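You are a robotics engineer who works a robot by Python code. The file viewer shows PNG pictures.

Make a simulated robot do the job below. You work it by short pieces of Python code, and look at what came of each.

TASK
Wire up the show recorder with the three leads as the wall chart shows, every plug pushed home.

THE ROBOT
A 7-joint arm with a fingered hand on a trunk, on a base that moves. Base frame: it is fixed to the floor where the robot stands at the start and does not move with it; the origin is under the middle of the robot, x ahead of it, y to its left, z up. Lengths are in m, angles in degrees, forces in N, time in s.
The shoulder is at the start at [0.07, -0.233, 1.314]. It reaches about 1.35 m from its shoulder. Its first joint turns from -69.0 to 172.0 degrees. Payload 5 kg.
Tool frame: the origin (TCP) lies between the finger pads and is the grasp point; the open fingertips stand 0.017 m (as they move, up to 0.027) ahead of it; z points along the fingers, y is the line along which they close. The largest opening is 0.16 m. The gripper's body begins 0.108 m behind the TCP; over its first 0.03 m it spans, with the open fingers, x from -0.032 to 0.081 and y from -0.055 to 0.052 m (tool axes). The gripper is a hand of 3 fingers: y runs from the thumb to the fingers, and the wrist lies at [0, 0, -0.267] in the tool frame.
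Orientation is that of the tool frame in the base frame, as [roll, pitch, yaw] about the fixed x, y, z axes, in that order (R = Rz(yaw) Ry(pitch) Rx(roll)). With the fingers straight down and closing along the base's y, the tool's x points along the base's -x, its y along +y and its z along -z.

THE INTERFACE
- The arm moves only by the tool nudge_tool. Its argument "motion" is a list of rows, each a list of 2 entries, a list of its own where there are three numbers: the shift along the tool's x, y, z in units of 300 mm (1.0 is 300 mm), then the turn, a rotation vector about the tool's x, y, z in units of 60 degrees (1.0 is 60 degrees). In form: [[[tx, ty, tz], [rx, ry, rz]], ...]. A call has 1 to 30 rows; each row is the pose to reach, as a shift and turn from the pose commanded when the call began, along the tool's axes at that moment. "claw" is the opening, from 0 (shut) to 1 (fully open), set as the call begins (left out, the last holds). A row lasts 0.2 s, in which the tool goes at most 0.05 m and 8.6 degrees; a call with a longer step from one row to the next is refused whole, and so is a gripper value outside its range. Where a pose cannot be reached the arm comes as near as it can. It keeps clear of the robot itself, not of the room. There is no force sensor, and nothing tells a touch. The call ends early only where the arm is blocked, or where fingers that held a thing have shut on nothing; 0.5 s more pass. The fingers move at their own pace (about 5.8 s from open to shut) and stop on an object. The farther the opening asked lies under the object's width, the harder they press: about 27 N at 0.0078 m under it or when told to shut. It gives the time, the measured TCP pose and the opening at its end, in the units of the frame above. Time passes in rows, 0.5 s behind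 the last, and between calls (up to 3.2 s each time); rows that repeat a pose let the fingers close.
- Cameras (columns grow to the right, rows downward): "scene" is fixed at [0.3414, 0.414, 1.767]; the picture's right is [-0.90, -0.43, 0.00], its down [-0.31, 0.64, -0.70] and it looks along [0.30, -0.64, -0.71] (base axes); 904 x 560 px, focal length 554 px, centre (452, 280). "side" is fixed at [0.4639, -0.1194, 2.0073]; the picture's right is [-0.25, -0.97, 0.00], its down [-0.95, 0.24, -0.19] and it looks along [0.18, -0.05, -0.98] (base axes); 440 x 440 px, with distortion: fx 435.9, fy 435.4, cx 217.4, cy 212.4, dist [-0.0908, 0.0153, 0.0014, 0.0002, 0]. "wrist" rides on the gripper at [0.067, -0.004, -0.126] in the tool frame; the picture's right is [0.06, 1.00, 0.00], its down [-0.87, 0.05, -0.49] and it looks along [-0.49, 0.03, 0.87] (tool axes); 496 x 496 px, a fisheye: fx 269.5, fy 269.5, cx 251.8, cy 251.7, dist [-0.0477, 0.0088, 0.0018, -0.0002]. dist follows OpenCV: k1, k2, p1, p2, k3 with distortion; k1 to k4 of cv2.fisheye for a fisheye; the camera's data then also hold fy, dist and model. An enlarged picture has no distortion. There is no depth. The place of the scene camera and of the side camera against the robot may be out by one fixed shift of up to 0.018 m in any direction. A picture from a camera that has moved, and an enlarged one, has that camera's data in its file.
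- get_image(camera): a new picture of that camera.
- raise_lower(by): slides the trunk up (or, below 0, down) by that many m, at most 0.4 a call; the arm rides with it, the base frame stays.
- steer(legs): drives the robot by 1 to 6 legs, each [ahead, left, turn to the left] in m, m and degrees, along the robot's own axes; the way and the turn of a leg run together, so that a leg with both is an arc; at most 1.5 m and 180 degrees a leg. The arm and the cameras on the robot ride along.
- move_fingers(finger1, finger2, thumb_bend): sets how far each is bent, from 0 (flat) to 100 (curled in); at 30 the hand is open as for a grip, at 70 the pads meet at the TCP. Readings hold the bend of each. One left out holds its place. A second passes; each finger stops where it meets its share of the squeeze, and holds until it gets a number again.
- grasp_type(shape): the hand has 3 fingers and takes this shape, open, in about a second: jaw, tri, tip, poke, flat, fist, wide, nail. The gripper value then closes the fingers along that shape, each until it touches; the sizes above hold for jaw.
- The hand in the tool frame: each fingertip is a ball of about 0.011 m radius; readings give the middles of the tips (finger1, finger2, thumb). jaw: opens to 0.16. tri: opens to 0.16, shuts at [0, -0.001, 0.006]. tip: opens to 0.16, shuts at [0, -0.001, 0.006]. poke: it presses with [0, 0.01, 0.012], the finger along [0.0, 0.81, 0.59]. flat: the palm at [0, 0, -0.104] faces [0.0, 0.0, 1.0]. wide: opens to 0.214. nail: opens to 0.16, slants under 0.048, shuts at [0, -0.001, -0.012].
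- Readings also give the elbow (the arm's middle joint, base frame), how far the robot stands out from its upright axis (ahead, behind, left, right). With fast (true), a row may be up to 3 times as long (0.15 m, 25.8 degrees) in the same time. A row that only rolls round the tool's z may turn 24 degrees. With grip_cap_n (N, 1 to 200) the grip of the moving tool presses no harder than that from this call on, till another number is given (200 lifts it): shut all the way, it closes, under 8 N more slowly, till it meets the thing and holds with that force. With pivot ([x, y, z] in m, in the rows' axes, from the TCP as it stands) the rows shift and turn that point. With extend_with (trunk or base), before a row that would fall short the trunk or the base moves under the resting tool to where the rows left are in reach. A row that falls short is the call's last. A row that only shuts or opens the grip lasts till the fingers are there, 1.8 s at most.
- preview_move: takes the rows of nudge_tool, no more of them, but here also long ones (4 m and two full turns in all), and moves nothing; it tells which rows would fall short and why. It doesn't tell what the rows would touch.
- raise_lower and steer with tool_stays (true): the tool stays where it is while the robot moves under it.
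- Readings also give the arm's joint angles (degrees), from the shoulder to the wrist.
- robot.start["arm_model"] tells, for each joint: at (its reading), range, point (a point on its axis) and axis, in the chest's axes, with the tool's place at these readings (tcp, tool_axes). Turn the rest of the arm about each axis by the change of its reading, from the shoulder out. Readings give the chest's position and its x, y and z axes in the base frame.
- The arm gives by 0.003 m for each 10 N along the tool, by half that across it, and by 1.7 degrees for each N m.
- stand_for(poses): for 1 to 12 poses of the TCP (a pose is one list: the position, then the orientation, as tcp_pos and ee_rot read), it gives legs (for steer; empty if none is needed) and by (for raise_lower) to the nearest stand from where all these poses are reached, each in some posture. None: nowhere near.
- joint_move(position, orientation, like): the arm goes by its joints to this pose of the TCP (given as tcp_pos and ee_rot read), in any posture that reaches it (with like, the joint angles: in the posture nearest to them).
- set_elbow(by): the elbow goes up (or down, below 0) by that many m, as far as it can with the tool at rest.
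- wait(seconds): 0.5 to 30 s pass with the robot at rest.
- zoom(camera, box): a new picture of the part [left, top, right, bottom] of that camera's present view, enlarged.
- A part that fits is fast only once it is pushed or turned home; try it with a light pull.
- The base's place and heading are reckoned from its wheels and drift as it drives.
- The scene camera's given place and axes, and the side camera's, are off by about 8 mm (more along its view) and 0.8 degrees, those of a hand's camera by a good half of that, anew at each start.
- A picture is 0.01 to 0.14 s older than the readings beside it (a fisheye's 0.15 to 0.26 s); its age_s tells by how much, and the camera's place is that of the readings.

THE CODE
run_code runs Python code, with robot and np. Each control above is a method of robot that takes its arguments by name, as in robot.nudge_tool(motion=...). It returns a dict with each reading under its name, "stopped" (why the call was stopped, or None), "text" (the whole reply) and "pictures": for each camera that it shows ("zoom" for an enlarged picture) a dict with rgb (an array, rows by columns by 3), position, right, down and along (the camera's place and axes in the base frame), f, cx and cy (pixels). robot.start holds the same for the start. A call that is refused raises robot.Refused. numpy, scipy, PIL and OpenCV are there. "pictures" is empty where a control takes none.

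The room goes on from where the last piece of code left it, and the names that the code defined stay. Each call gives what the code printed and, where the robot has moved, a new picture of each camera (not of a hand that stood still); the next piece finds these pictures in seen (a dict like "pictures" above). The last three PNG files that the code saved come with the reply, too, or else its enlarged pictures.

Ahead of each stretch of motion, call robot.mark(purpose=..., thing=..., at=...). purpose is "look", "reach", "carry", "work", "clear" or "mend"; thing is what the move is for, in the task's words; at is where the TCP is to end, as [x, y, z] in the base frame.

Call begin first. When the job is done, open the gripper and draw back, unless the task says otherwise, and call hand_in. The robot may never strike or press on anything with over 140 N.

Request:
begin()

```text
The code runs in /workdir/runs/start0.
time: 0.0
tcp_pos: [0.5936, -0.5395, 1.2375]
ee_rot: [-180.0, -0.1, -180.0]
finger_gap: 0.1597
shape: jaw
bend: [30.0, 30.0, 30.0]
fingertips: [[0.0157, 0.0897, 0.0066], [-0.0151, 0.0899, 0.0074], [-0.001, -0.0917, 0.0057]]
joint angles: [-9.0, 134.7, 8.4, 114.4, -65.1, 37.4, 40.2]
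elbow: [0.17, -0.6273, 1.7029]
trunk travel left (down, up): [-0.704, 0.236]
robot x, y, heading: [0.0011, -0.002, 0.3]
stands out: [0.657, 0.28, 0.28, 0.737]
chest position: [0.0035, -0.008, 1.3133]
chest axes: [[1.0, 0.0, -0.0027], [0.0, 1.0, 0.0052], [0.0027, -0.0052, 1.0]]
at 0 s; pictures: scene, wrist, side
```

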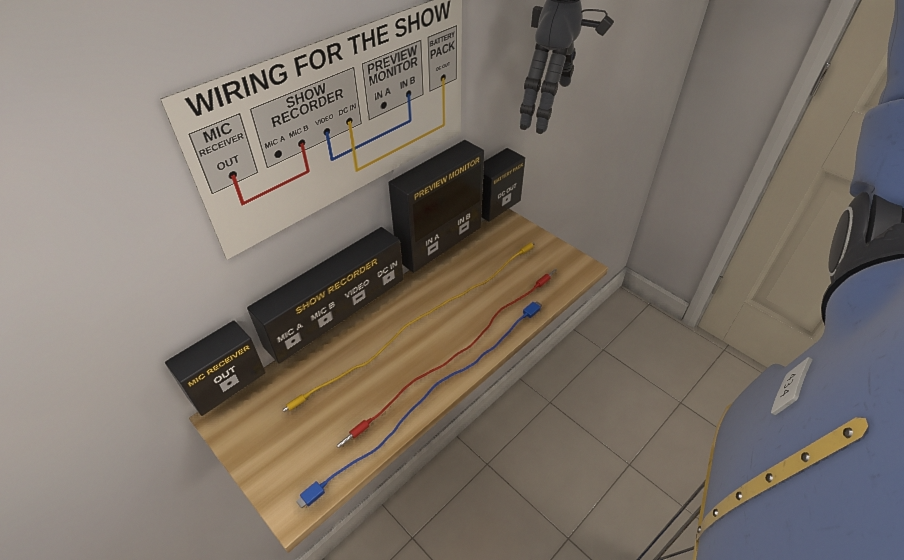

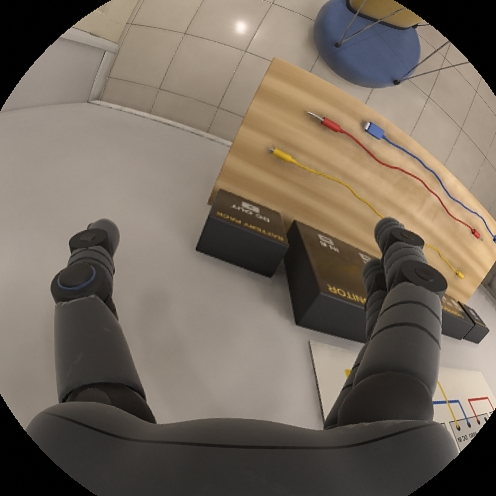

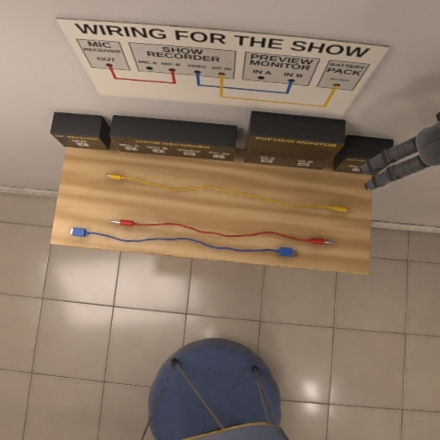

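```python
import json
from PIL import Image
import cv2
print(robot.start.keys())
for k,v in robot.start.items():
    if k not in('pictures','text'): print(k,v)
for c,p in robot.start['pictures'].items():
    print(c,{k:v for k,v in p.items() if k!='rgb'})
Z={}
for n,b in dict(a=[160,180,420,420],b=[370,130,560,330],c=[260,370,400,520]).items():
    r=robot.zoom(camera='scene',box=b); Z[n]=r['pictures']['zoom']; print({k:v for k,v in Z[n].items() if k!='rgb'},Z[n]['rgb'].shape)
```

```text
dict_keys(['stopped', 'text', 'time', 'tcp_pos', 'ee_rot', 'finger_gap', 'shape', 'bend', 'fingertips', 'joint angles', 'elbow', 'trunk travel left (down, up)', 'robot x, y, heading', 'stands out', 'chest position', 'chest axes', 'pictures', 'arm_model'])
stopped None
time 0.0
tcp_pos [0.5936, -0.5395, 1.2375]
ee_rot [-180.0, -0.1, -180.0]
finger_gap 0.1597
shape jaw
bend [30.0, 30.0, 30.0]
fingertips [[0.0157, 0.0897, 0.0066], [-0.0151, 0.0899, 0.0074], [-0.001, -0.0917, 0.0057]]
joint angles [-9.0, 134.7, 8.4, 114.4, -65.1, 37.4, 40.2]
elbow [0.17, -0.6273, 1.7029]
trunk travel left (down, up) [-0.704, 0.236]
robot x, y, heading [0.0011, -0.002, 0.3]
stands out [0.657, 0.28, 0.28, 0.737]
chest position [0.0035, -0.008, 1.3133]
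chest axes [[1.0, 0.0, -0.0027], [0.0, 1.0, 0.0052], [0.0027, -0.0052, 1.0]]
arm_model {'at': [-9.0, 134.7, 8.39, 114.44, -65.06, 37.39, 40.16], 'range': [[-66.0, 170.0], [-23.0, 147.0], [-147.0, 147.0], [2.0, 144.0], [-84.0, 84.0], [-115.0, 115.0], [-172.0, 172.0]], 'point': [[0.0665, -0.1384, 0.0014], [0.0665, -0.2264, 0.0019], [0.0847, -0.3455, 0.1196], [0.1647, -0.6197, 0.3924], [0.5486, -0.4788, 0.2735], [0.5858, -0.5232, 0.1992], [0.586, -0.5237, 0.1442]], 'axis': [[0.0, -1.0, 0.0052], [-0.9881, 0.0008, 0.1539], [0.1082, -0.7072, 0.6987], [-0.0359, 0.6996, 0.7137], [0.5096, -0.6015, 0.6152], [0.7644, 0.6447, -0.0028], [0.0044, -0.0095, -0.9999]], 'slides': [False, False, False, False, False, False, False], 'tcp': [0.587, -0.5257, -0.0675], 'tool_axes': [[-1.0, 0.0002, -0.0044], [0.0002, 1.0, -0.0095], [0.0044, -0.0095, -0.9999]]}
scene {'position': array([0.3414, 0.414 , 1.767 ]), 'right': array([-0.9023, -0.4312,  0.    ]), 'down': array([-0.306 ,  0.6404, -0.7045]), 'along': array([ 0.3038, -0.6356, -0.7097]), 'f': 554.5, 'cx': 452.0, 'cy': 280.0, 'age_s': 0.079}
wrist {'position': array([ 0.5271, -0.5432,  1.3628]), 'right': array([-6.180e-02,  9.981e-01, -2.000e-04]), 'down': array([0.869 , 0.0539, 0.4919]), 'along': array([ 0.4909,  0.0301, -0.8707]), 'f': 269.5, 'cx': 251.8, 'cy': 251.7, 'fy': 269.5, 'dist': array([-0.0477,  0.0088,  0.0018, -0.0002]), 'model': 'fisheye', 'age_s': 0.188}
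side {'position': array([ 0.4639, -0.1194,  2.0073]), 'right': array([-0.2455, -0.9694,  0.    ]), 'down': array([-0.9518,  0.241 , -0.1896]), 'along': array([ 0.1838, -0.0465, -0.9819]), 'f': 435.9, 'cx': 217.4, 'cy': 212.4, 'fy': 435.4, 'dist': array([-0.0908,  0.0153,  0.0014,  0.0002,  0.    ]), 'model': 'radial', 'age_s': 0.063}
{'position': array([0.3414, 0.414 , 1.767 ]), 'right': array([-0.9023, -0.4312,  0.    ]), 'down': array([-0.306 ,  0.6404, -0.7045]), 'along': array([ 0.3038, -0.6356, -0.7097]), 'f': 1293.8, 'cx': 830.0, 'cy': 233.3, 'age_s': 0.079} (560, 904, 3)
{'position': array([0.3414, 0.414 , 1.767 ]), 'right': array([-0.9023, -0.4312,  0.    ]), 'down': array([-0.306 ,  0.6404, -0.7045]), 'along': array([ 0.3038, -0.6356, -0.7097]), 'f': 1552.5, 'cx': 415.6, 'cy': 420.0, 'age_s': 0.079} (560, 904, 3)
{'position': array([0.3414, 0.414 , 1.767 ]), 'right': array([-0.9023, -0.4312,  0.    ]), 'down': array([-0.306 ,  0.6404, -0.7045]), 'along': array([ 0.3038, -0.6356, -0.7097]), 'f': 2070.0, 'cx': 907.5, 'cy': -336.0, 'age_s': 0.079} (560, 904, 3)
at 0 s; pictures: 002_zoom.png, 003_zoom.png, 004_zoom.png
```

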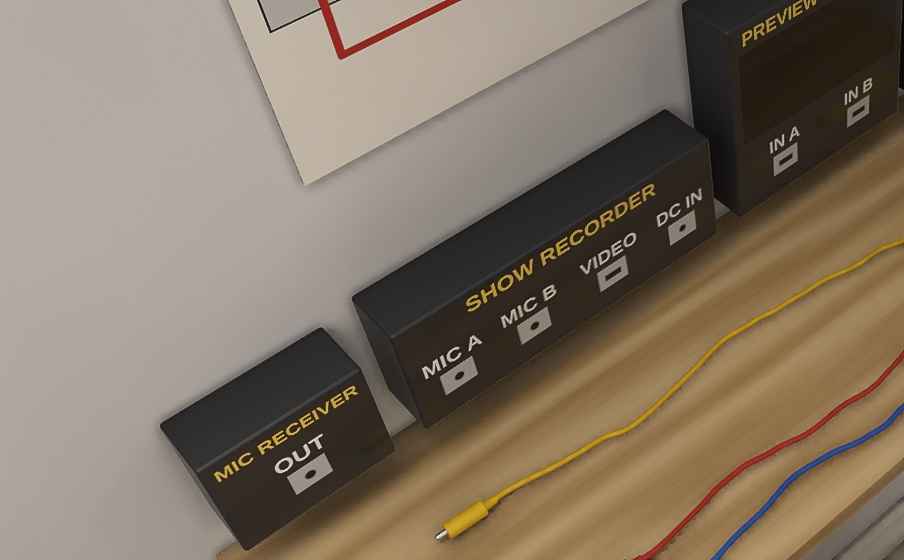

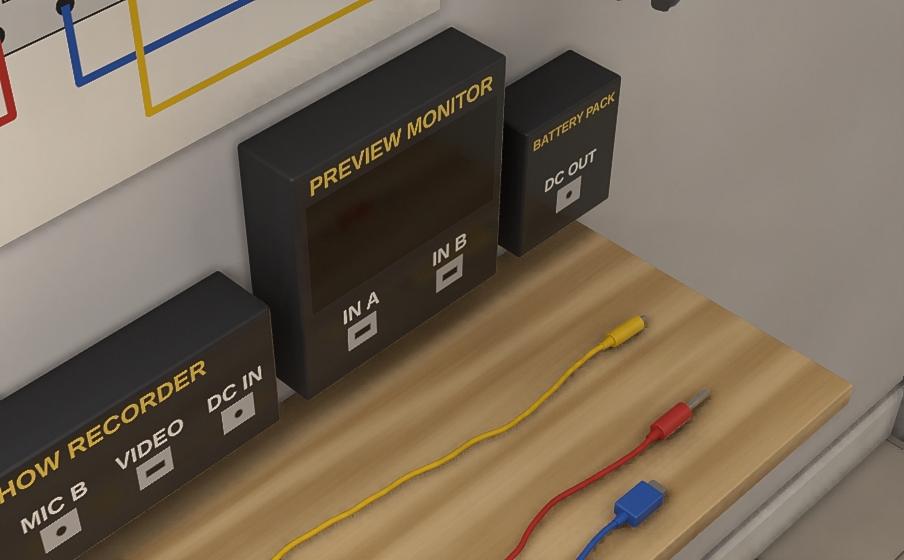

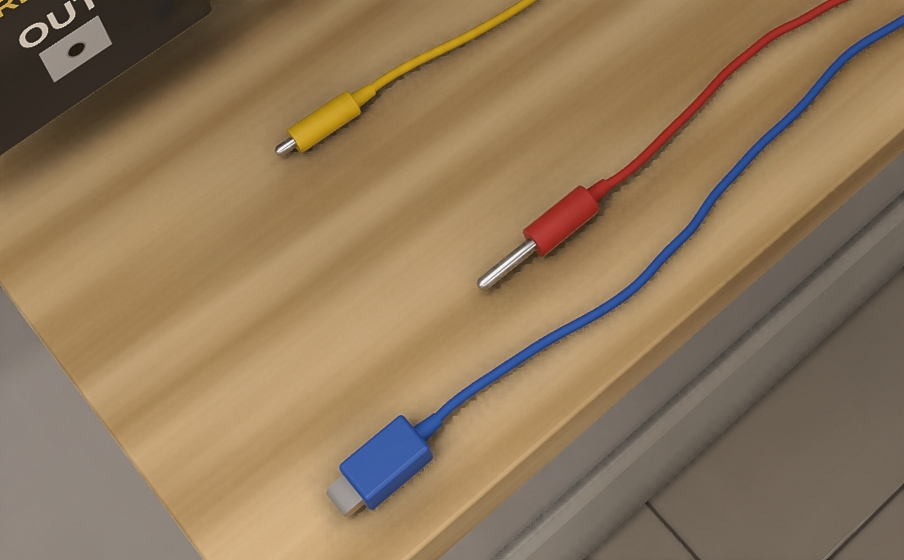

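```python
def zoom(cam,b,name=None):
    r=robot.zoom(camera=cam,box=[int(x) for x in b]); p=r['pictures']['zoom']
    if name: Z[name]=p
    return p
zoom('scene',[160,0,480,230],'chart')
zoom('side',[40,100,200,260],'s1')
p=zoom('side',[230,120,390,280],'s2')
for n in ['chart','s1','s2']: print({k:v for k,v in Z[n].items() if k!='rgb'},Z[n]['rgb'].shape)
```

```text
{'position': array([0.3414, 0.414 , 1.767 ]), 'right': array([-0.9023, -0.4312,  0.    ]), 'down': array([-0.306 ,  0.6404, -0.7045]), 'along': array([ 0.3038, -0.6356, -0.7097]), 'f': 1350.0, 'cx': 773.4, 'cy': 681.7, 'age_s': 0.079} (560, 904, 3)
{'position': array([ 0.4639, -0.1194,  2.0073]), 'right': array([-0.2455, -0.9694,  0.    ]), 'down': array([-0.9518,  0.241 , -0.1896]), 'along': array([ 0.1838, -0.0465, -0.9819]), 'f': 1168.9, 'cx': 486.5, 'cy': 309.7, 'age_s': 0.063} (440, 440, 3)
{'position': array([ 0.4639, -0.1194,  2.0073]), 'right': array([-0.2455, -0.9694,  0.    ]), 'down': array([-0.9518,  0.241 , -0.1896]), 'along': array([ 0.1838, -0.0465, -0.9819]), 'f': 1174.5, 'cx': -34.0, 'cy': 254.6, 'age_s': 0.063} (440, 440, 3)
at 0 s; pictures: 005_zoom.png, 006_zoom.png, 007_zoom.png
```

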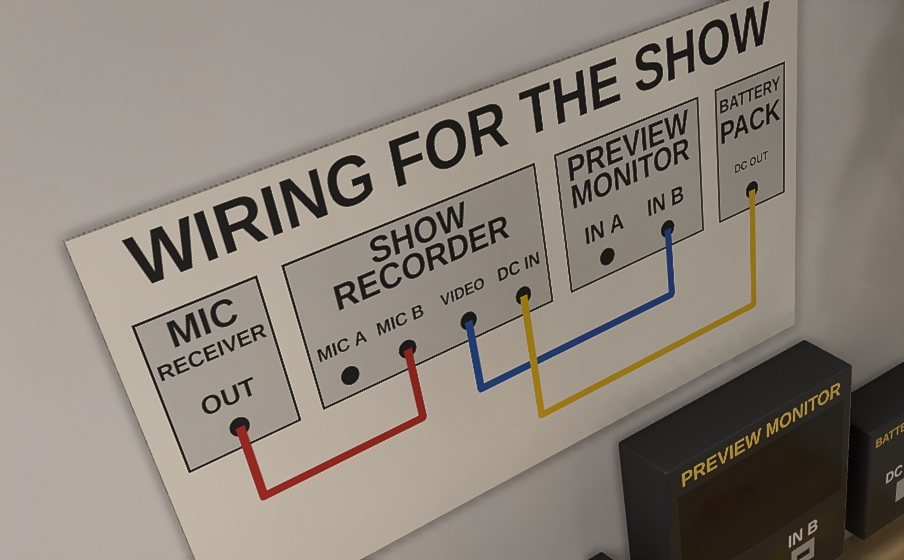

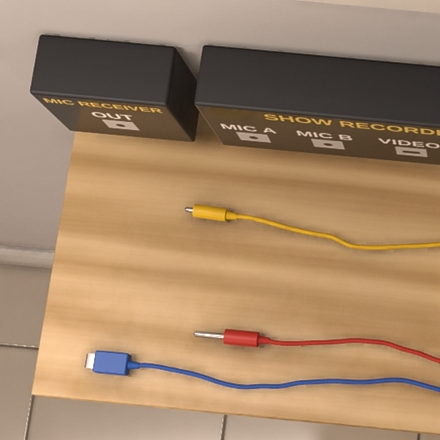

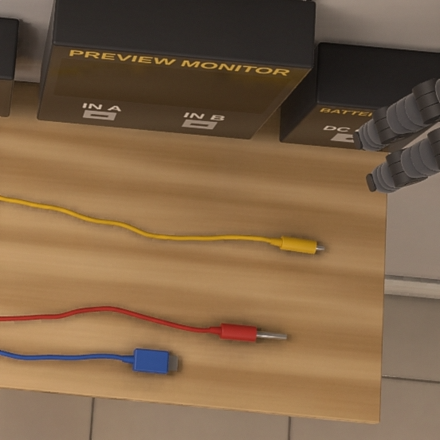

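```python
from scipy.spatial.transform import Rotation as Rot
from scipy.optimize import least_squares
np.set_printoptions(precision=4,suppress=True,linewidth=150)
def camR(c):
    M=np.array([c['right'],c['down'],c['along']],float)
    U,_,Vt=np.linalg.svd(M); return U@Vt
def Kof(c): return np.array([[c['f'],0,c['cx']],[0,c.get('fy',c['f']),c['cy']],[0,0,1.]])
def ray(c,u,v):
    pts=np.array([[[u,v]]],float)
    if c.get('model')=='fisheye': x,y=cv2.fisheye.undistortPoints(pts,Kof(c),np.array(c['dist'],float))[0,0]
    elif c.get('model')=='radial': x,y=cv2.undistortPoints(pts,Kof(c),np.array(c['dist'],float))[0,0]
    else: x,y=(u-c['cx'])/c['f'],(v-c['cy'])/c.get('fy',c['f'])
    d=camR(c).T@np.array([x,y,1.]); return np.array(c['position'],float),d/np.linalg.norm(d)
def proj(c,P):
    P=np.atleast_2d(np.array(P,float)); q=(P-np.array(c['position']))@camR(c).T
    if c.get('model')=='fisheye': o=cv2.fisheye.projectPoints(q[None],np.zeros(3),np.zeros(3),Kof(c),np.array(c['dist'],float))[0][0]
    elif c.get('model')=='radial': o=cv2.projectPoints(q,np.zeros(3),np.zeros(3),Kof(c),np.array(c['dist'],float))[0][:,0]
    else: o=np.c_[c['f']*q[:,0]/q[:,2]+c['cx'],c.get('fy',c['f'])*q[:,1]/q[:,2]+c['cy']]
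    return o[0] if len(o)==1 else o
def tri(rays):
    A=np.zeros((3,3));b=np.zeros(3)
    for o,d in rays:
        M=np.eye(3)-np.outer(d,d);A+=M;b+=M@o
    p=np.linalg.solve(A,b)
    return p,[float(np.linalg.norm((np.eye(3)-np.outer(d,d))@(p-o))) for o,d in rays]
def onz(c,u,v,z):
    o,d=ray(c,u,v); return o+d*(z-o[2])/d[2]
S0=robot.start['pictures']
obs={'OUT':(('a',310,474),('s1',120,125)),'MICA':(('a',459,376),('s1',256,137)),'MICB':(('a',534,325),('s1',328,144)),'VIDEO':(('a',613,274),('s1',411,152)),
'INA':(('b',362,331),('s2',100,115)),'INB':(('b',449,273),('s2',199,124)),
'Y1':(('c',324,121),('s1',210,213)),'R1':(('c',561,220),('s1',241,338)),'B1':(('c',386,461),('s1',112,363)),
'Y2':(('b',626,330),('s2',299,245)),'R2':(('b',671,420),('s2',239,333)),'B2':(('b',639,502),('s2',151,361)),
'cornerR':(('b',852,386),('s2',380,423))}
P0={}
for k,o in obs.items():
    p,e=tri([ray(Z[n],u,v) for n,u,v in o]); P0[k]=p; print(k,p,np.round(e,4))
```

```text
OUT [0.8895 0.1078 1.0154] [0.0029 0.0029]
MICA [ 0.8491 -0.007   1.0152] [0.0026 0.0026]
MICB [ 0.8242 -0.0681  1.0214] [0.0031 0.0031]
VIDEO [ 0.7979 -0.1375  1.0234] [0.0036 0.0036]
INA [ 0.7339 -0.3097  1.0298] [0.0041 0.0041]
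INB [ 0.7033 -0.3895  1.0343] [0.0047 0.0047]
Y1 [0.814  0.0588 0.9407] [0.0039 0.0039]
R1 [0.6888 0.0551 0.9406] [0.0048 0.0048]
B1 [0.697  0.1769 0.9339] [0.0045 0.0045]
Y2 [ 0.5878 -0.4658  0.9612] [0.0064 0.0064]
R2 [ 0.5246 -0.3906  0.9576] [0.0061 0.0061]
B2 [ 0.5197 -0.3079  0.9534] [0.0065 0.0065]
cornerR [ 0.4155 -0.4915  0.9497] [0.0074 0.0074]
at 0 s; pictures: none, as the robot has not moved
```

```python
zoom('scene',[470,45,620,140],'hand_scene')
zoom('side',[355,130,428,203],'hand_side')
zoom('wrist',[40,200,140,300],'hand_w')
```

```text
at 0 s; pictures: 008_zoom.png, 009_zoom.png, 010_zoom.png
```

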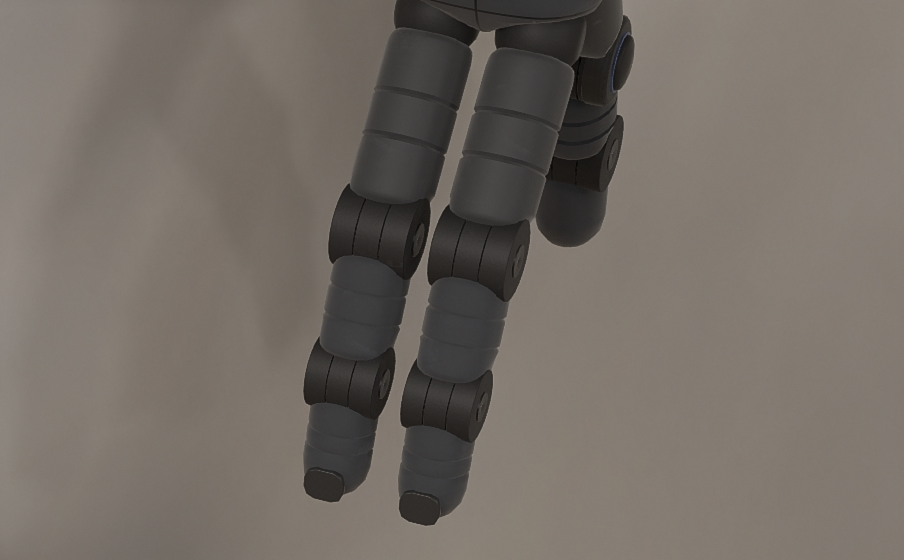

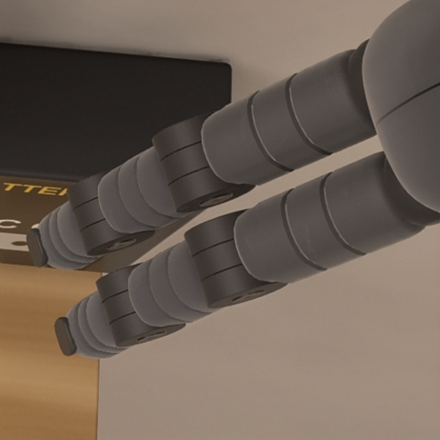

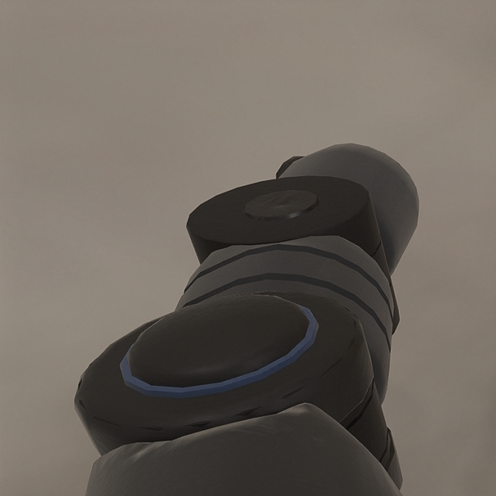

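```python
P0['DCIN']=P0['VIDEO']+(P0['VIDEO']-P0['MICB']); P0['DCOUT']=np.array([0.657,-0.512,1.034])
def zoom_at(cam,P,cur=None,k=6,name=None):
    c=(cur or S0)[cam]; u,v=proj(c,P); H,W=c['rgb'].shape[:2]
    w,h=W/k/2,H/k/2
    u=min(max(u,w),W-w); v=min(max(v,h),H-h)
    return zoom(cam,[round(u-w),round(v-h),round(u+w),round(v+h)],name)
def crop(c,P,half,scale,uv=None):
    # virtual camera: crop about P and scale up
    u,v=proj(c,P) if uv is None else uv
    hx,hy=(half,half) if np.isscalar(half) else half
    x0,y0=int(round(u-hx)),int(round(v-hy))
    im=Image.fromarray(c['rgb']).crop((x0,y0,x0+2*hx,y0+2*hy)).resize((int(2*hx*scale),int(2*hy*scale)),Image.BICUBIC)
    d={k:v for k,v in c.items() if k!='rgb'}; d['rgb']=np.array(im)
    d['f']=c['f']*scale
    if 'fy' in c: d['fy']=c['fy']*scale
    d['cx']=(c['cx']-x0)*scale; d['cy']=(c['cy']-y0)*scale
    return d
def montage(ims,cols,fn):
    h=max(i.shape[0] for i in ims); w=max(i.shape[1] for i in ims); rows=-(-len(ims)//cols)
    M=np.zeros((rows*h,cols*w,3),np.uint8)
    for i,im in enumerate(ims): M[(i//cols)*h:(i//cols)*h+im.shape[0],(i%cols)*w:(i%cols)*w+im.shape[1]]=im
    Image.fromarray(M).save(fn)
SOCK=['OUT','MICA','MICB','VIDEO','DCIN','INA','INB','DCOUT']; PLUG=['Y1','R1','B1','Y2','R2','B2']
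for k in SOCK+PLUG:
    for cam in ['scene','side']: zoom_at(cam,P0[k],name=(cam,k))
montage([crop(Z['scene',k],P0[k],75,2)['rgb'] for k in SOCK],4,'m1.png')
montage([crop(Z['side',k],P0[k],75,2)['rgb'] for k in SOCK],4,'m2.png')
montage([crop(Z[c,k],P0[k],125,1.6)['rgb'] for c in ['scene','side'] for k in PLUG],3,'m3.png')
```

```text
at 0 s; pictures: m1.png, m2.png, m3.png
```

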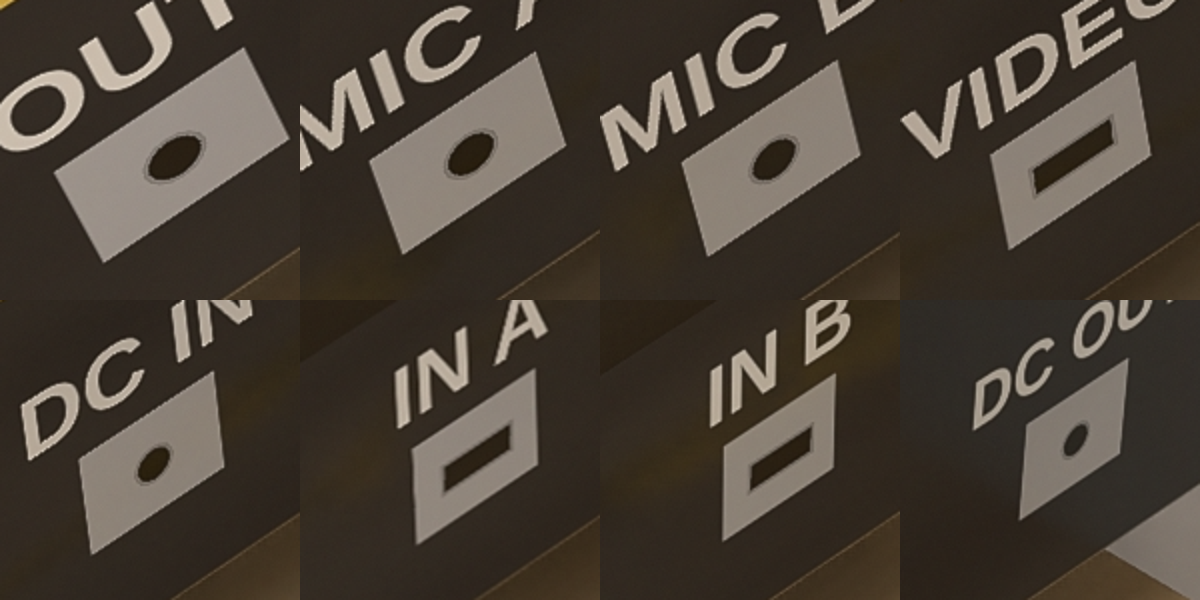

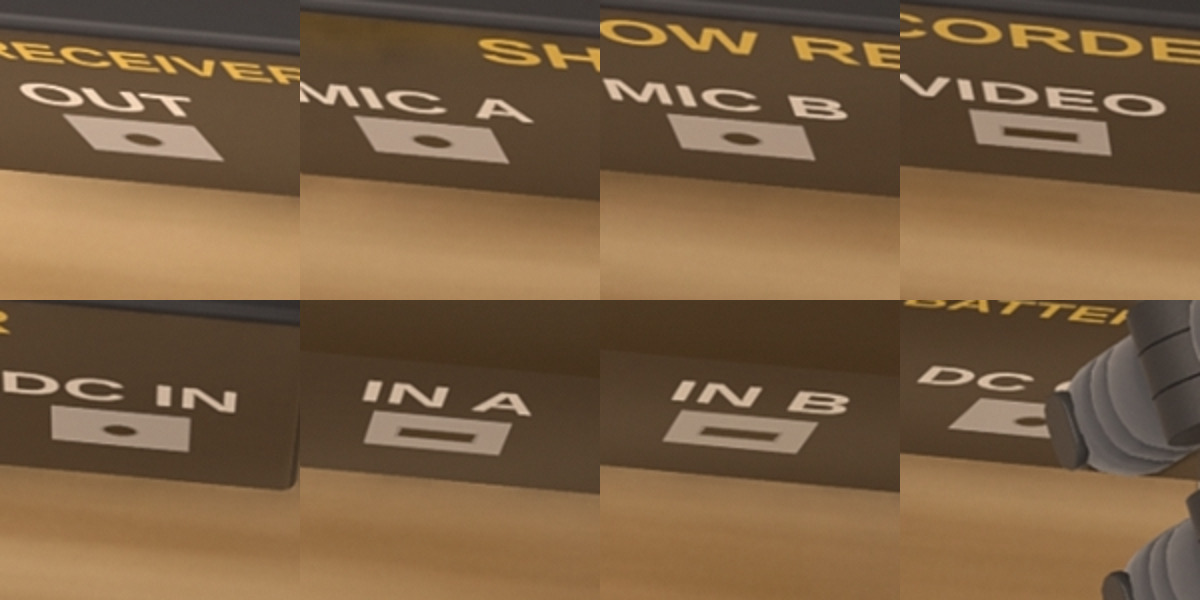

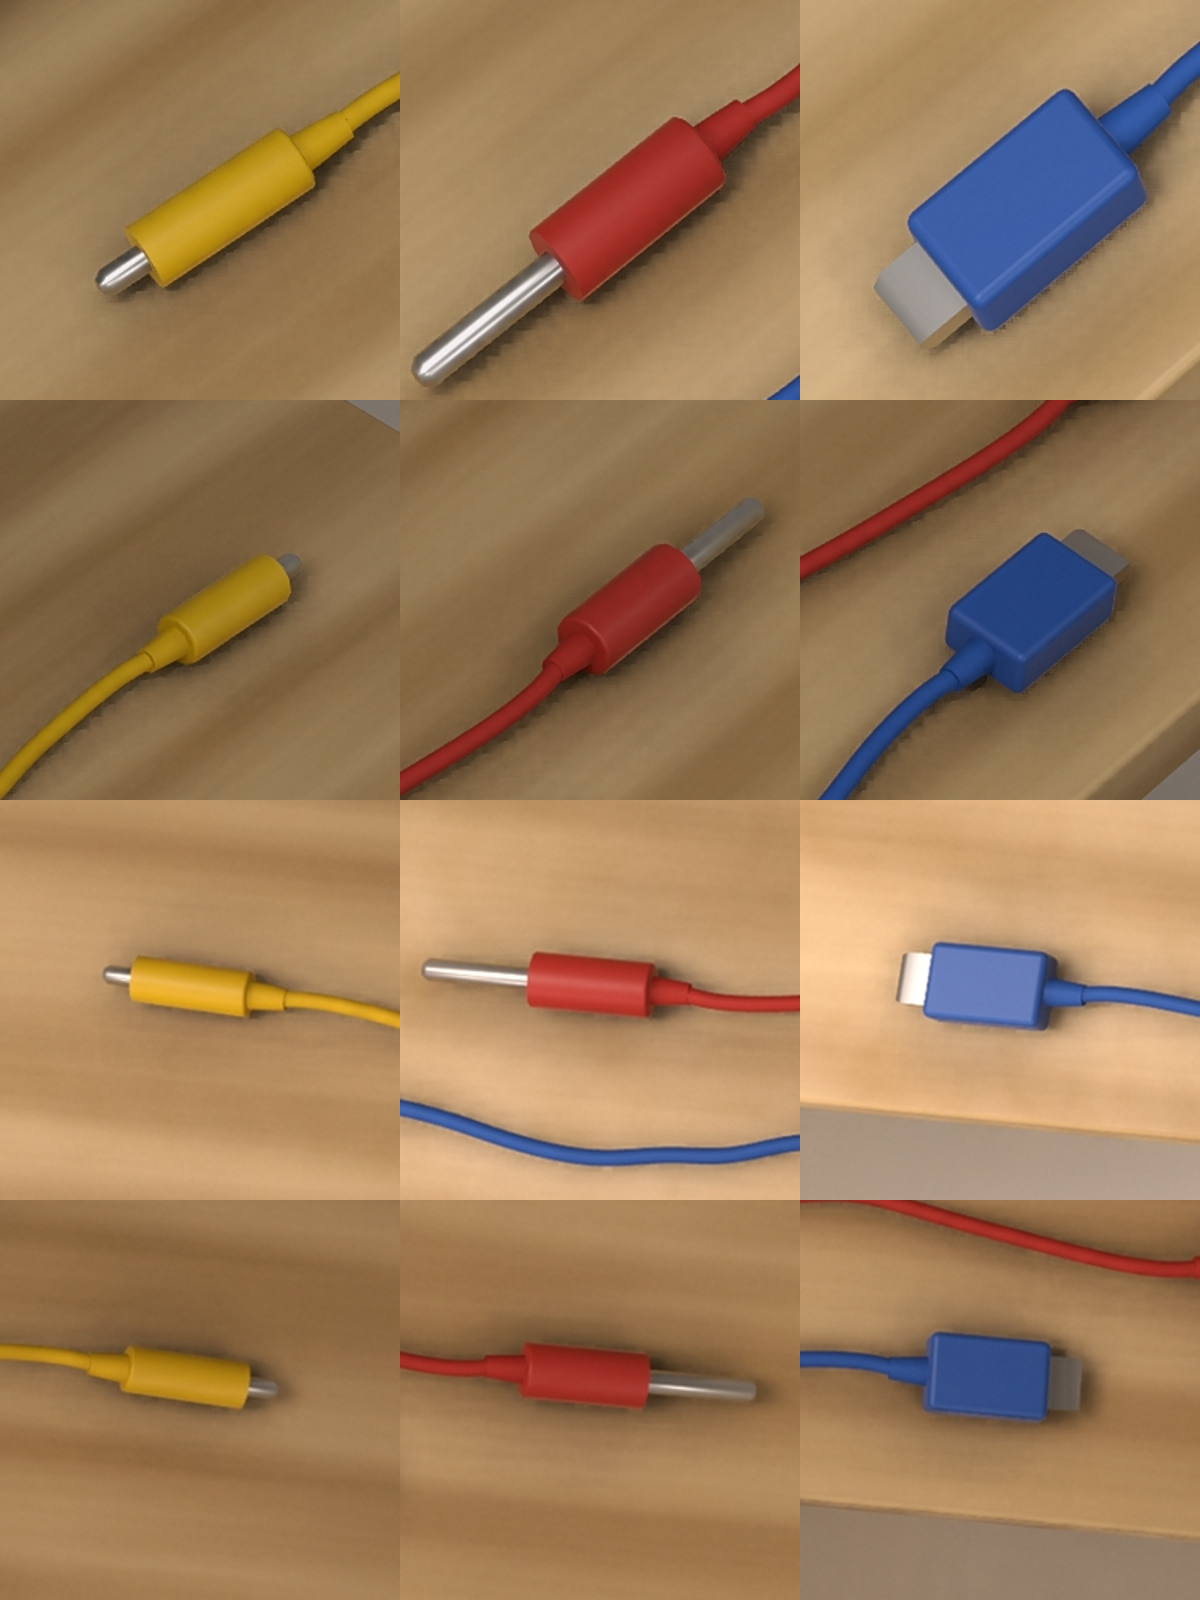

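```python
ims=[]
for k in ['DCOUT','INB','Y2','R2','B2','cornerR','Y1','R1']:
    p=zoom_at('wrist',P0[k],name=('w0',k)); ims.append(p['rgb']); print(k,{a:v for a,v in p.items() if a!='rgb'},proj(p,P0[k]))
montage(ims,4,'m1.png')
```

```text
DCOUT {'position': array([ 0.5271, -0.5432,  1.3628]), 'right': array([-0.0618,  0.9981, -0.0002]), 'down': array([0.869 , 0.0539, 0.4919]), 'along': array([ 0.4909,  0.0301, -0.8707]), 'f': 1532.4, 'cx': 140.7, 'cy': 465.1, 'age_s': 0.188} [241.9869 259.2181]
INB {'position': array([ 0.5271, -0.5432,  1.3628]), 'right': array([-0.0618,  0.9981, -0.0002]), 'down': array([0.869 , 0.0539, 0.4919]), 'along': array([ 0.4909,  0.0301, -0.8707]), 'f': 1341.3, 'cx': -279.2, 'cy': 249.1, 'age_s': 0.188} [228.0335 248.3849]
Y2 {'position': array([ 0.5271, -0.5432,  1.3628]), 'right': array([-0.0618,  0.9981, -0.0002]), 'down': array([0.869 , 0.0539, 0.4919]), 'along': array([ 0.4909,  0.0301, -0.8707]), 'f': 1277.3, 'cx': -18.8, 'cy': 744.1, 'age_s': 0.188} [227.59   273.6079]
R2 {'position': array([ 0.5271, -0.5432,  1.3628]), 'right': array([-0.0618,  0.9981, -0.0002]), 'down': array([0.869 , 0.0539, 0.4919]), 'along': array([ 0.4909,  0.0301, -0.8707]), 'f': 964.8, 'cx': -204.2, 'cy': 817.3, 'age_s': 0.188} [208.998  293.8298]
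B2 {'position': array([ 0.5271, -0.5432,  1.3628]), 'right': array([-0.0618,  0.9981, -0.0002]), 'down': array([0.869 , 0.0539, 0.4919]), 'along': array([ 0.4909,  0.0301, -0.8707]), 'f': 806.1, 'cx': -331.8, 'cy': 733.9, 'age_s': 0.188} [195.5163 296.8333]
cornerR {'position': array([ 0.5271, -0.5432,  1.3628]), 'right': array([-0.0618,  0.9981, -0.0002]), 'down': array([0.869 , 0.0539, 0.4919]), 'along': array([ 0.4909,  0.0301, -0.8707]), 'f': 666.6, 'cx': 91.5, 'cy': 954.1, 'age_s': 0.188} [219.0196 307.3109]
Y1 {'position': array([ 0.5271, -0.5432,  1.3628]), 'right': array([-0.0618,  0.9981, -0.0002]), 'down': array([0.869 , 0.0539, 0.4919]), 'along': array([ 0.4909,  0.0301, -0.8707]), 'f': 680.4, 'cx': -474.4, 'cy': 136.1, 'age_s': 0.188} [279.321  231.9437]
R1 {'position': array([ 0.5271, -0.5432,  1.3628]), 'right': array([-0.0618,  0.9981, -0.0002]), 'down': array([0.869 , 0.0539, 0.4919]), 'along': array([ 0.4909,  0.0301, -0.8707]), 'f': 702.6, 'cx': -489.9, 'cy': 306.4, 'age_s': 0.188} [397.449  253.7381]
at 0 s; pictures: m1.png
```

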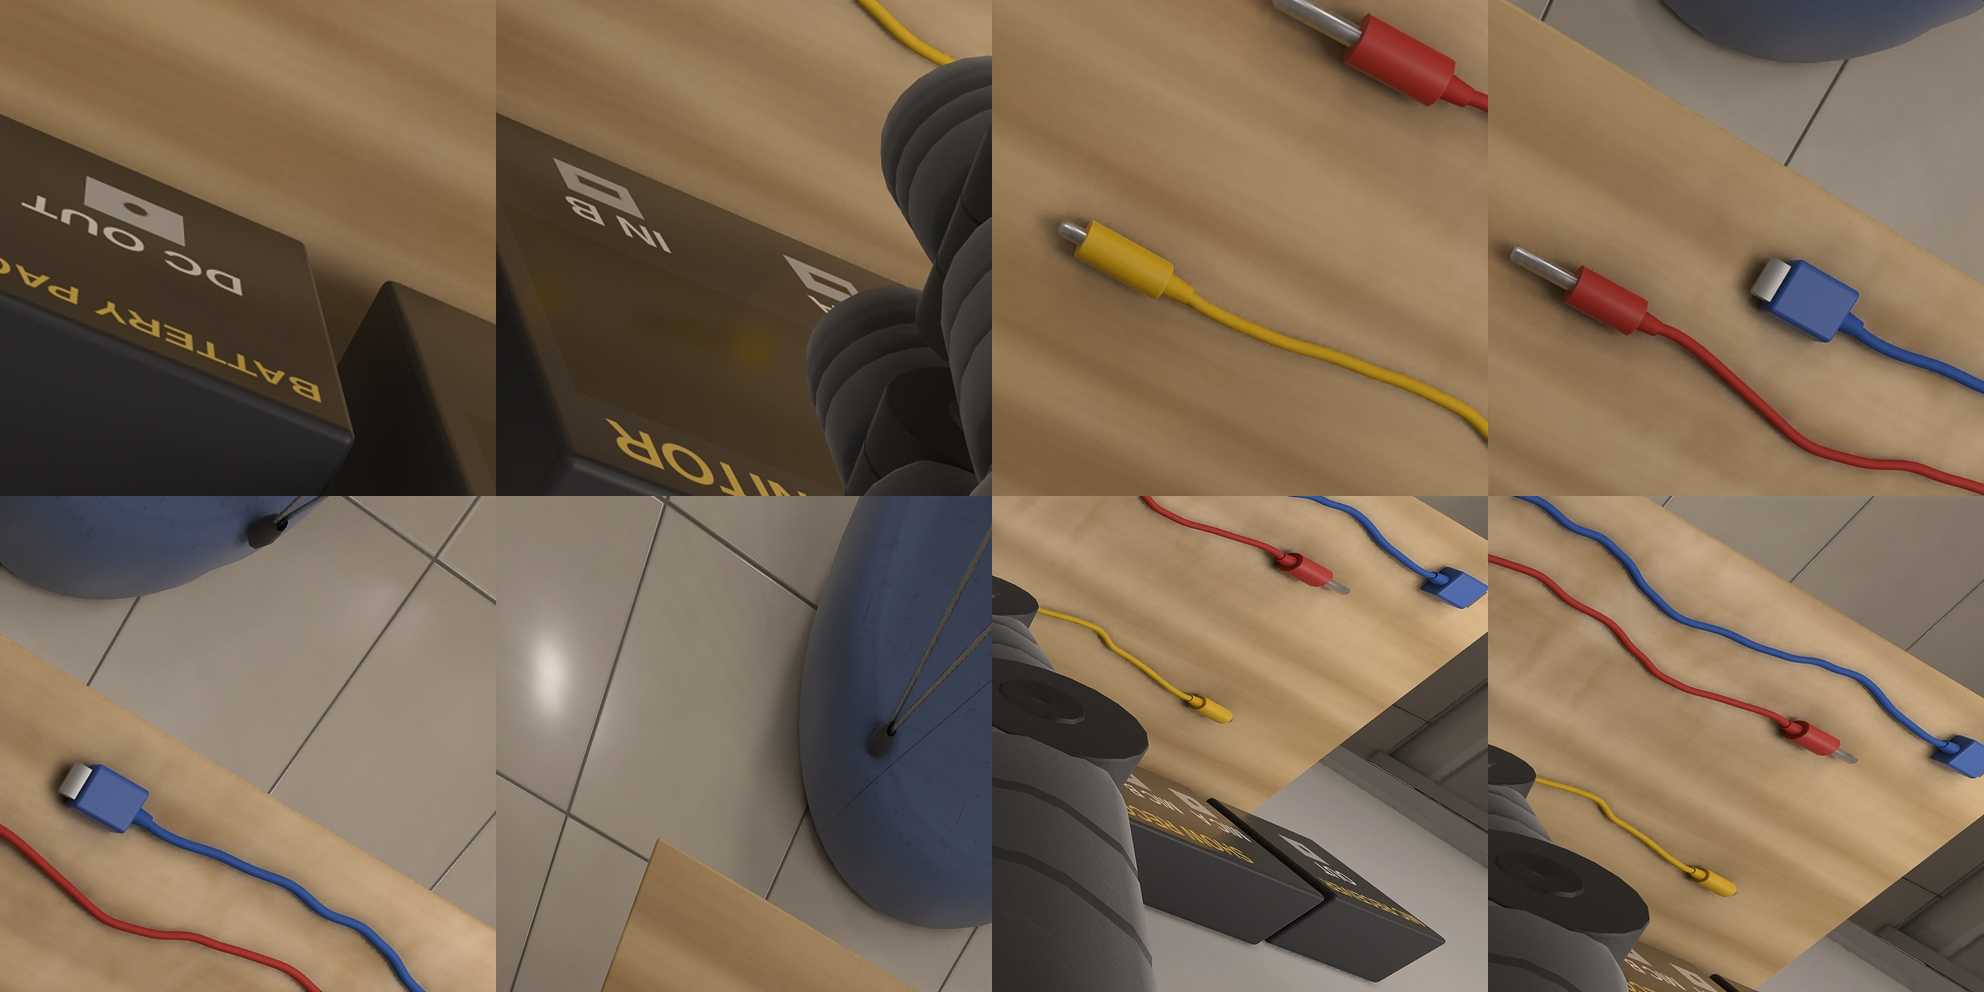

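```python
from scipy import ndimage as ndi
def gray(c): return c['rgb'].astype(float).mean(2)
def edge_pts(g,a,b,rng=4,n=25,lo=.12,hi=.88,sign=None):
    # pixel coords: centre of pixel i is i+0.5
    a=np.array(a,float);b=np.array(b,float);t=(b-a)/np.linalg.norm(b-a);nr=np.array([t[1],-t[0]])
    s=np.arange(-rng,rng+.01,.25);out=[]
    for l in np.linspace(lo,hi,n):
        p=a+(b-a)*l; q=p+s[:,None]*nr
        v=np.mean([ndi.map_coordinates(g,[q[:,1]-.5+dt*t[1],q[:,0]-.5+dt*t[0]],order=1,mode='nearest') for dt in(-1,0,1)],0)
        d=ndi.gaussian_filter1d(v,3,order=1); d=np.abs(d) if sign is None else d*sign
        i=np.argmax(d[1:-1])+1; den=d[i-1]-2*d[i]+d[i+1]; off=0.5*(d[i-1]-d[i+1])/den if den<0 else 0
        out.append(p+(s[i]+np.clip(off,-1,1)*.25)*nr)
    return np.array(out)
def fitline(P):
    vx,vy,x,y=cv2.fitLine(P.astype(np.float32),cv2.DIST_WELSCH,0.7,0.01,0.01).ravel(); return np.array([vy,-vx,vx*y-vy*x],float)
def plate(c,uv):
    g=gray(c); u,v=int(uv[0]),int(uv[1])
    sub=ndi.gaussian_filter(g,1)[max(v-40,0):v+40,max(u-40,0):u+40]
    th=0.35*np.percentile(sub,15)+0.65*np.percentile(sub,93)
    m=ndi.binary_fill_holes(ndi.gaussian_filter(g,.7)>th); m=ndi.binary_opening(m,np.ones((5,5)))
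    lab,n=ndi.label(m); l=lab[v,u]
    assert l>0
    cnt=cv2.convexHull(cv2.findContours((lab==l).astype(np.uint8),cv2.RETR_EXTERNAL,cv2.CHAIN_APPROX_NONE)[0][0])
    for e in np.arange(1,20,.5):
        q=cv2.approxPolyDP(cnt,e,True)[:,0]
        if len(q)<=4: break
    q=q+.5
    for it in range(3):
        L=[]
        for i in range(4):
            a,b=q[i],q[(i+1)%4]; t=b-a; nr=np.array([t[1],-t[0]]); sg=-1 if nr@(a-q.mean(0))>0 else 1
            L.append(fitline(edge_pts(g,a,b,3,sign=sg)))
        q=np.array([(lambda h:h[:2]/h[2])(np.cross(L[i-1],L[i])) for i in range(4)])
    return q
def draw(c,polys=(),pts=(),col=(0,255,0),closed=True):
    im=np.ascontiguousarray(c['rgb']).copy()
    for q in polys: cv2.polylines(im,[np.round((np.array(q)-.5)*16).astype(np.int32)],closed,col,1,cv2.LINE_AA,4)
    for p in pts: cv2.circle(im,tuple(int(x) for x in np.round((np.array(p)-.5)*16)),24,col,1,cv2.LINE_AA,4)
    d=dict(c); d['rgb']=im; return d
Q={}
for k in SOCK:
    Q['scene',k]=plate(Z['scene',k],proj(Z['scene',k],P0[k])+[10,2])
    if k!='DCOUT': Q['side',k]=plate(Z['side',k],proj(Z['side',k],P0[k])+[-6,-7])
Q['w0','DCOUT']=plate(Z['w0','DCOUT'],(135,211)); Q['w0','INB']=plate(Z['w0','INB'],(102,188))
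montage([crop(draw(Z[k],[q]),None,75,2,uv=q.mean(0))['rgb'] for k,q in Q.items()],6,'m1.png')
def colmap(c,col):
    r,g,b=[c['rgb'][...,i].astype(float)+1 for i in range(3)]
    if col=='Y': return (1-b/g)-0.58      # >0 on plug
    if col=='R': return (1-g/r)-0.42
    if col=='B': return (b-r)/(b+r)-0.03
def plugmask(c,col,uv,rad):
    m=ndi.gaussian_filter(colmap(c,col),.7)>0
    K=cv2.getStructuringElement(cv2.MORPH_ELLIPSE,(2*rad+1,2*rad+1))
    m=cv2.morphologyEx(m.astype(np.uint8),cv2.MORPH_OPEN,K); lab,n=ndi.label(m)
    cs=np.array(ndi.center_of_mass(m,lab,range(1,n+1)))[:,::-1]; i=np.argmin(np.linalg.norm(cs-uv,axis=1))
    h=cv2.convexHull(cv2.findContours((lab==i+1).astype(np.uint8),cv2.RETR_EXTERNAL,cv2.CHAIN_APPROX_NONE)[0][0])
    M=cv2.moments(h); return np.array([M['m10'],M['m01']])/M['m00']+.5,h[:,0]+.5
C={};ims=[]
for k in PLUG:
    for cam in ['scene','side','w0']:
        if (cam,k) not in Z: continue
        c=Z[cam,k]; dep=(P0[k]-c['position'])@c['along']; rad=int(c['f']/dep*0.0048)
        C[cam,k],h=plugmask(c,k[0],proj(c,P0[k]),rad); ims.append(crop(draw(c,[h],[C[cam,k]]),None,100,1.5,uv=C[cam,k])['rgb'])
montage(ims,6,'m2.png')
```

```text
at 0 s; pictures: m1.png, m2.png
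```

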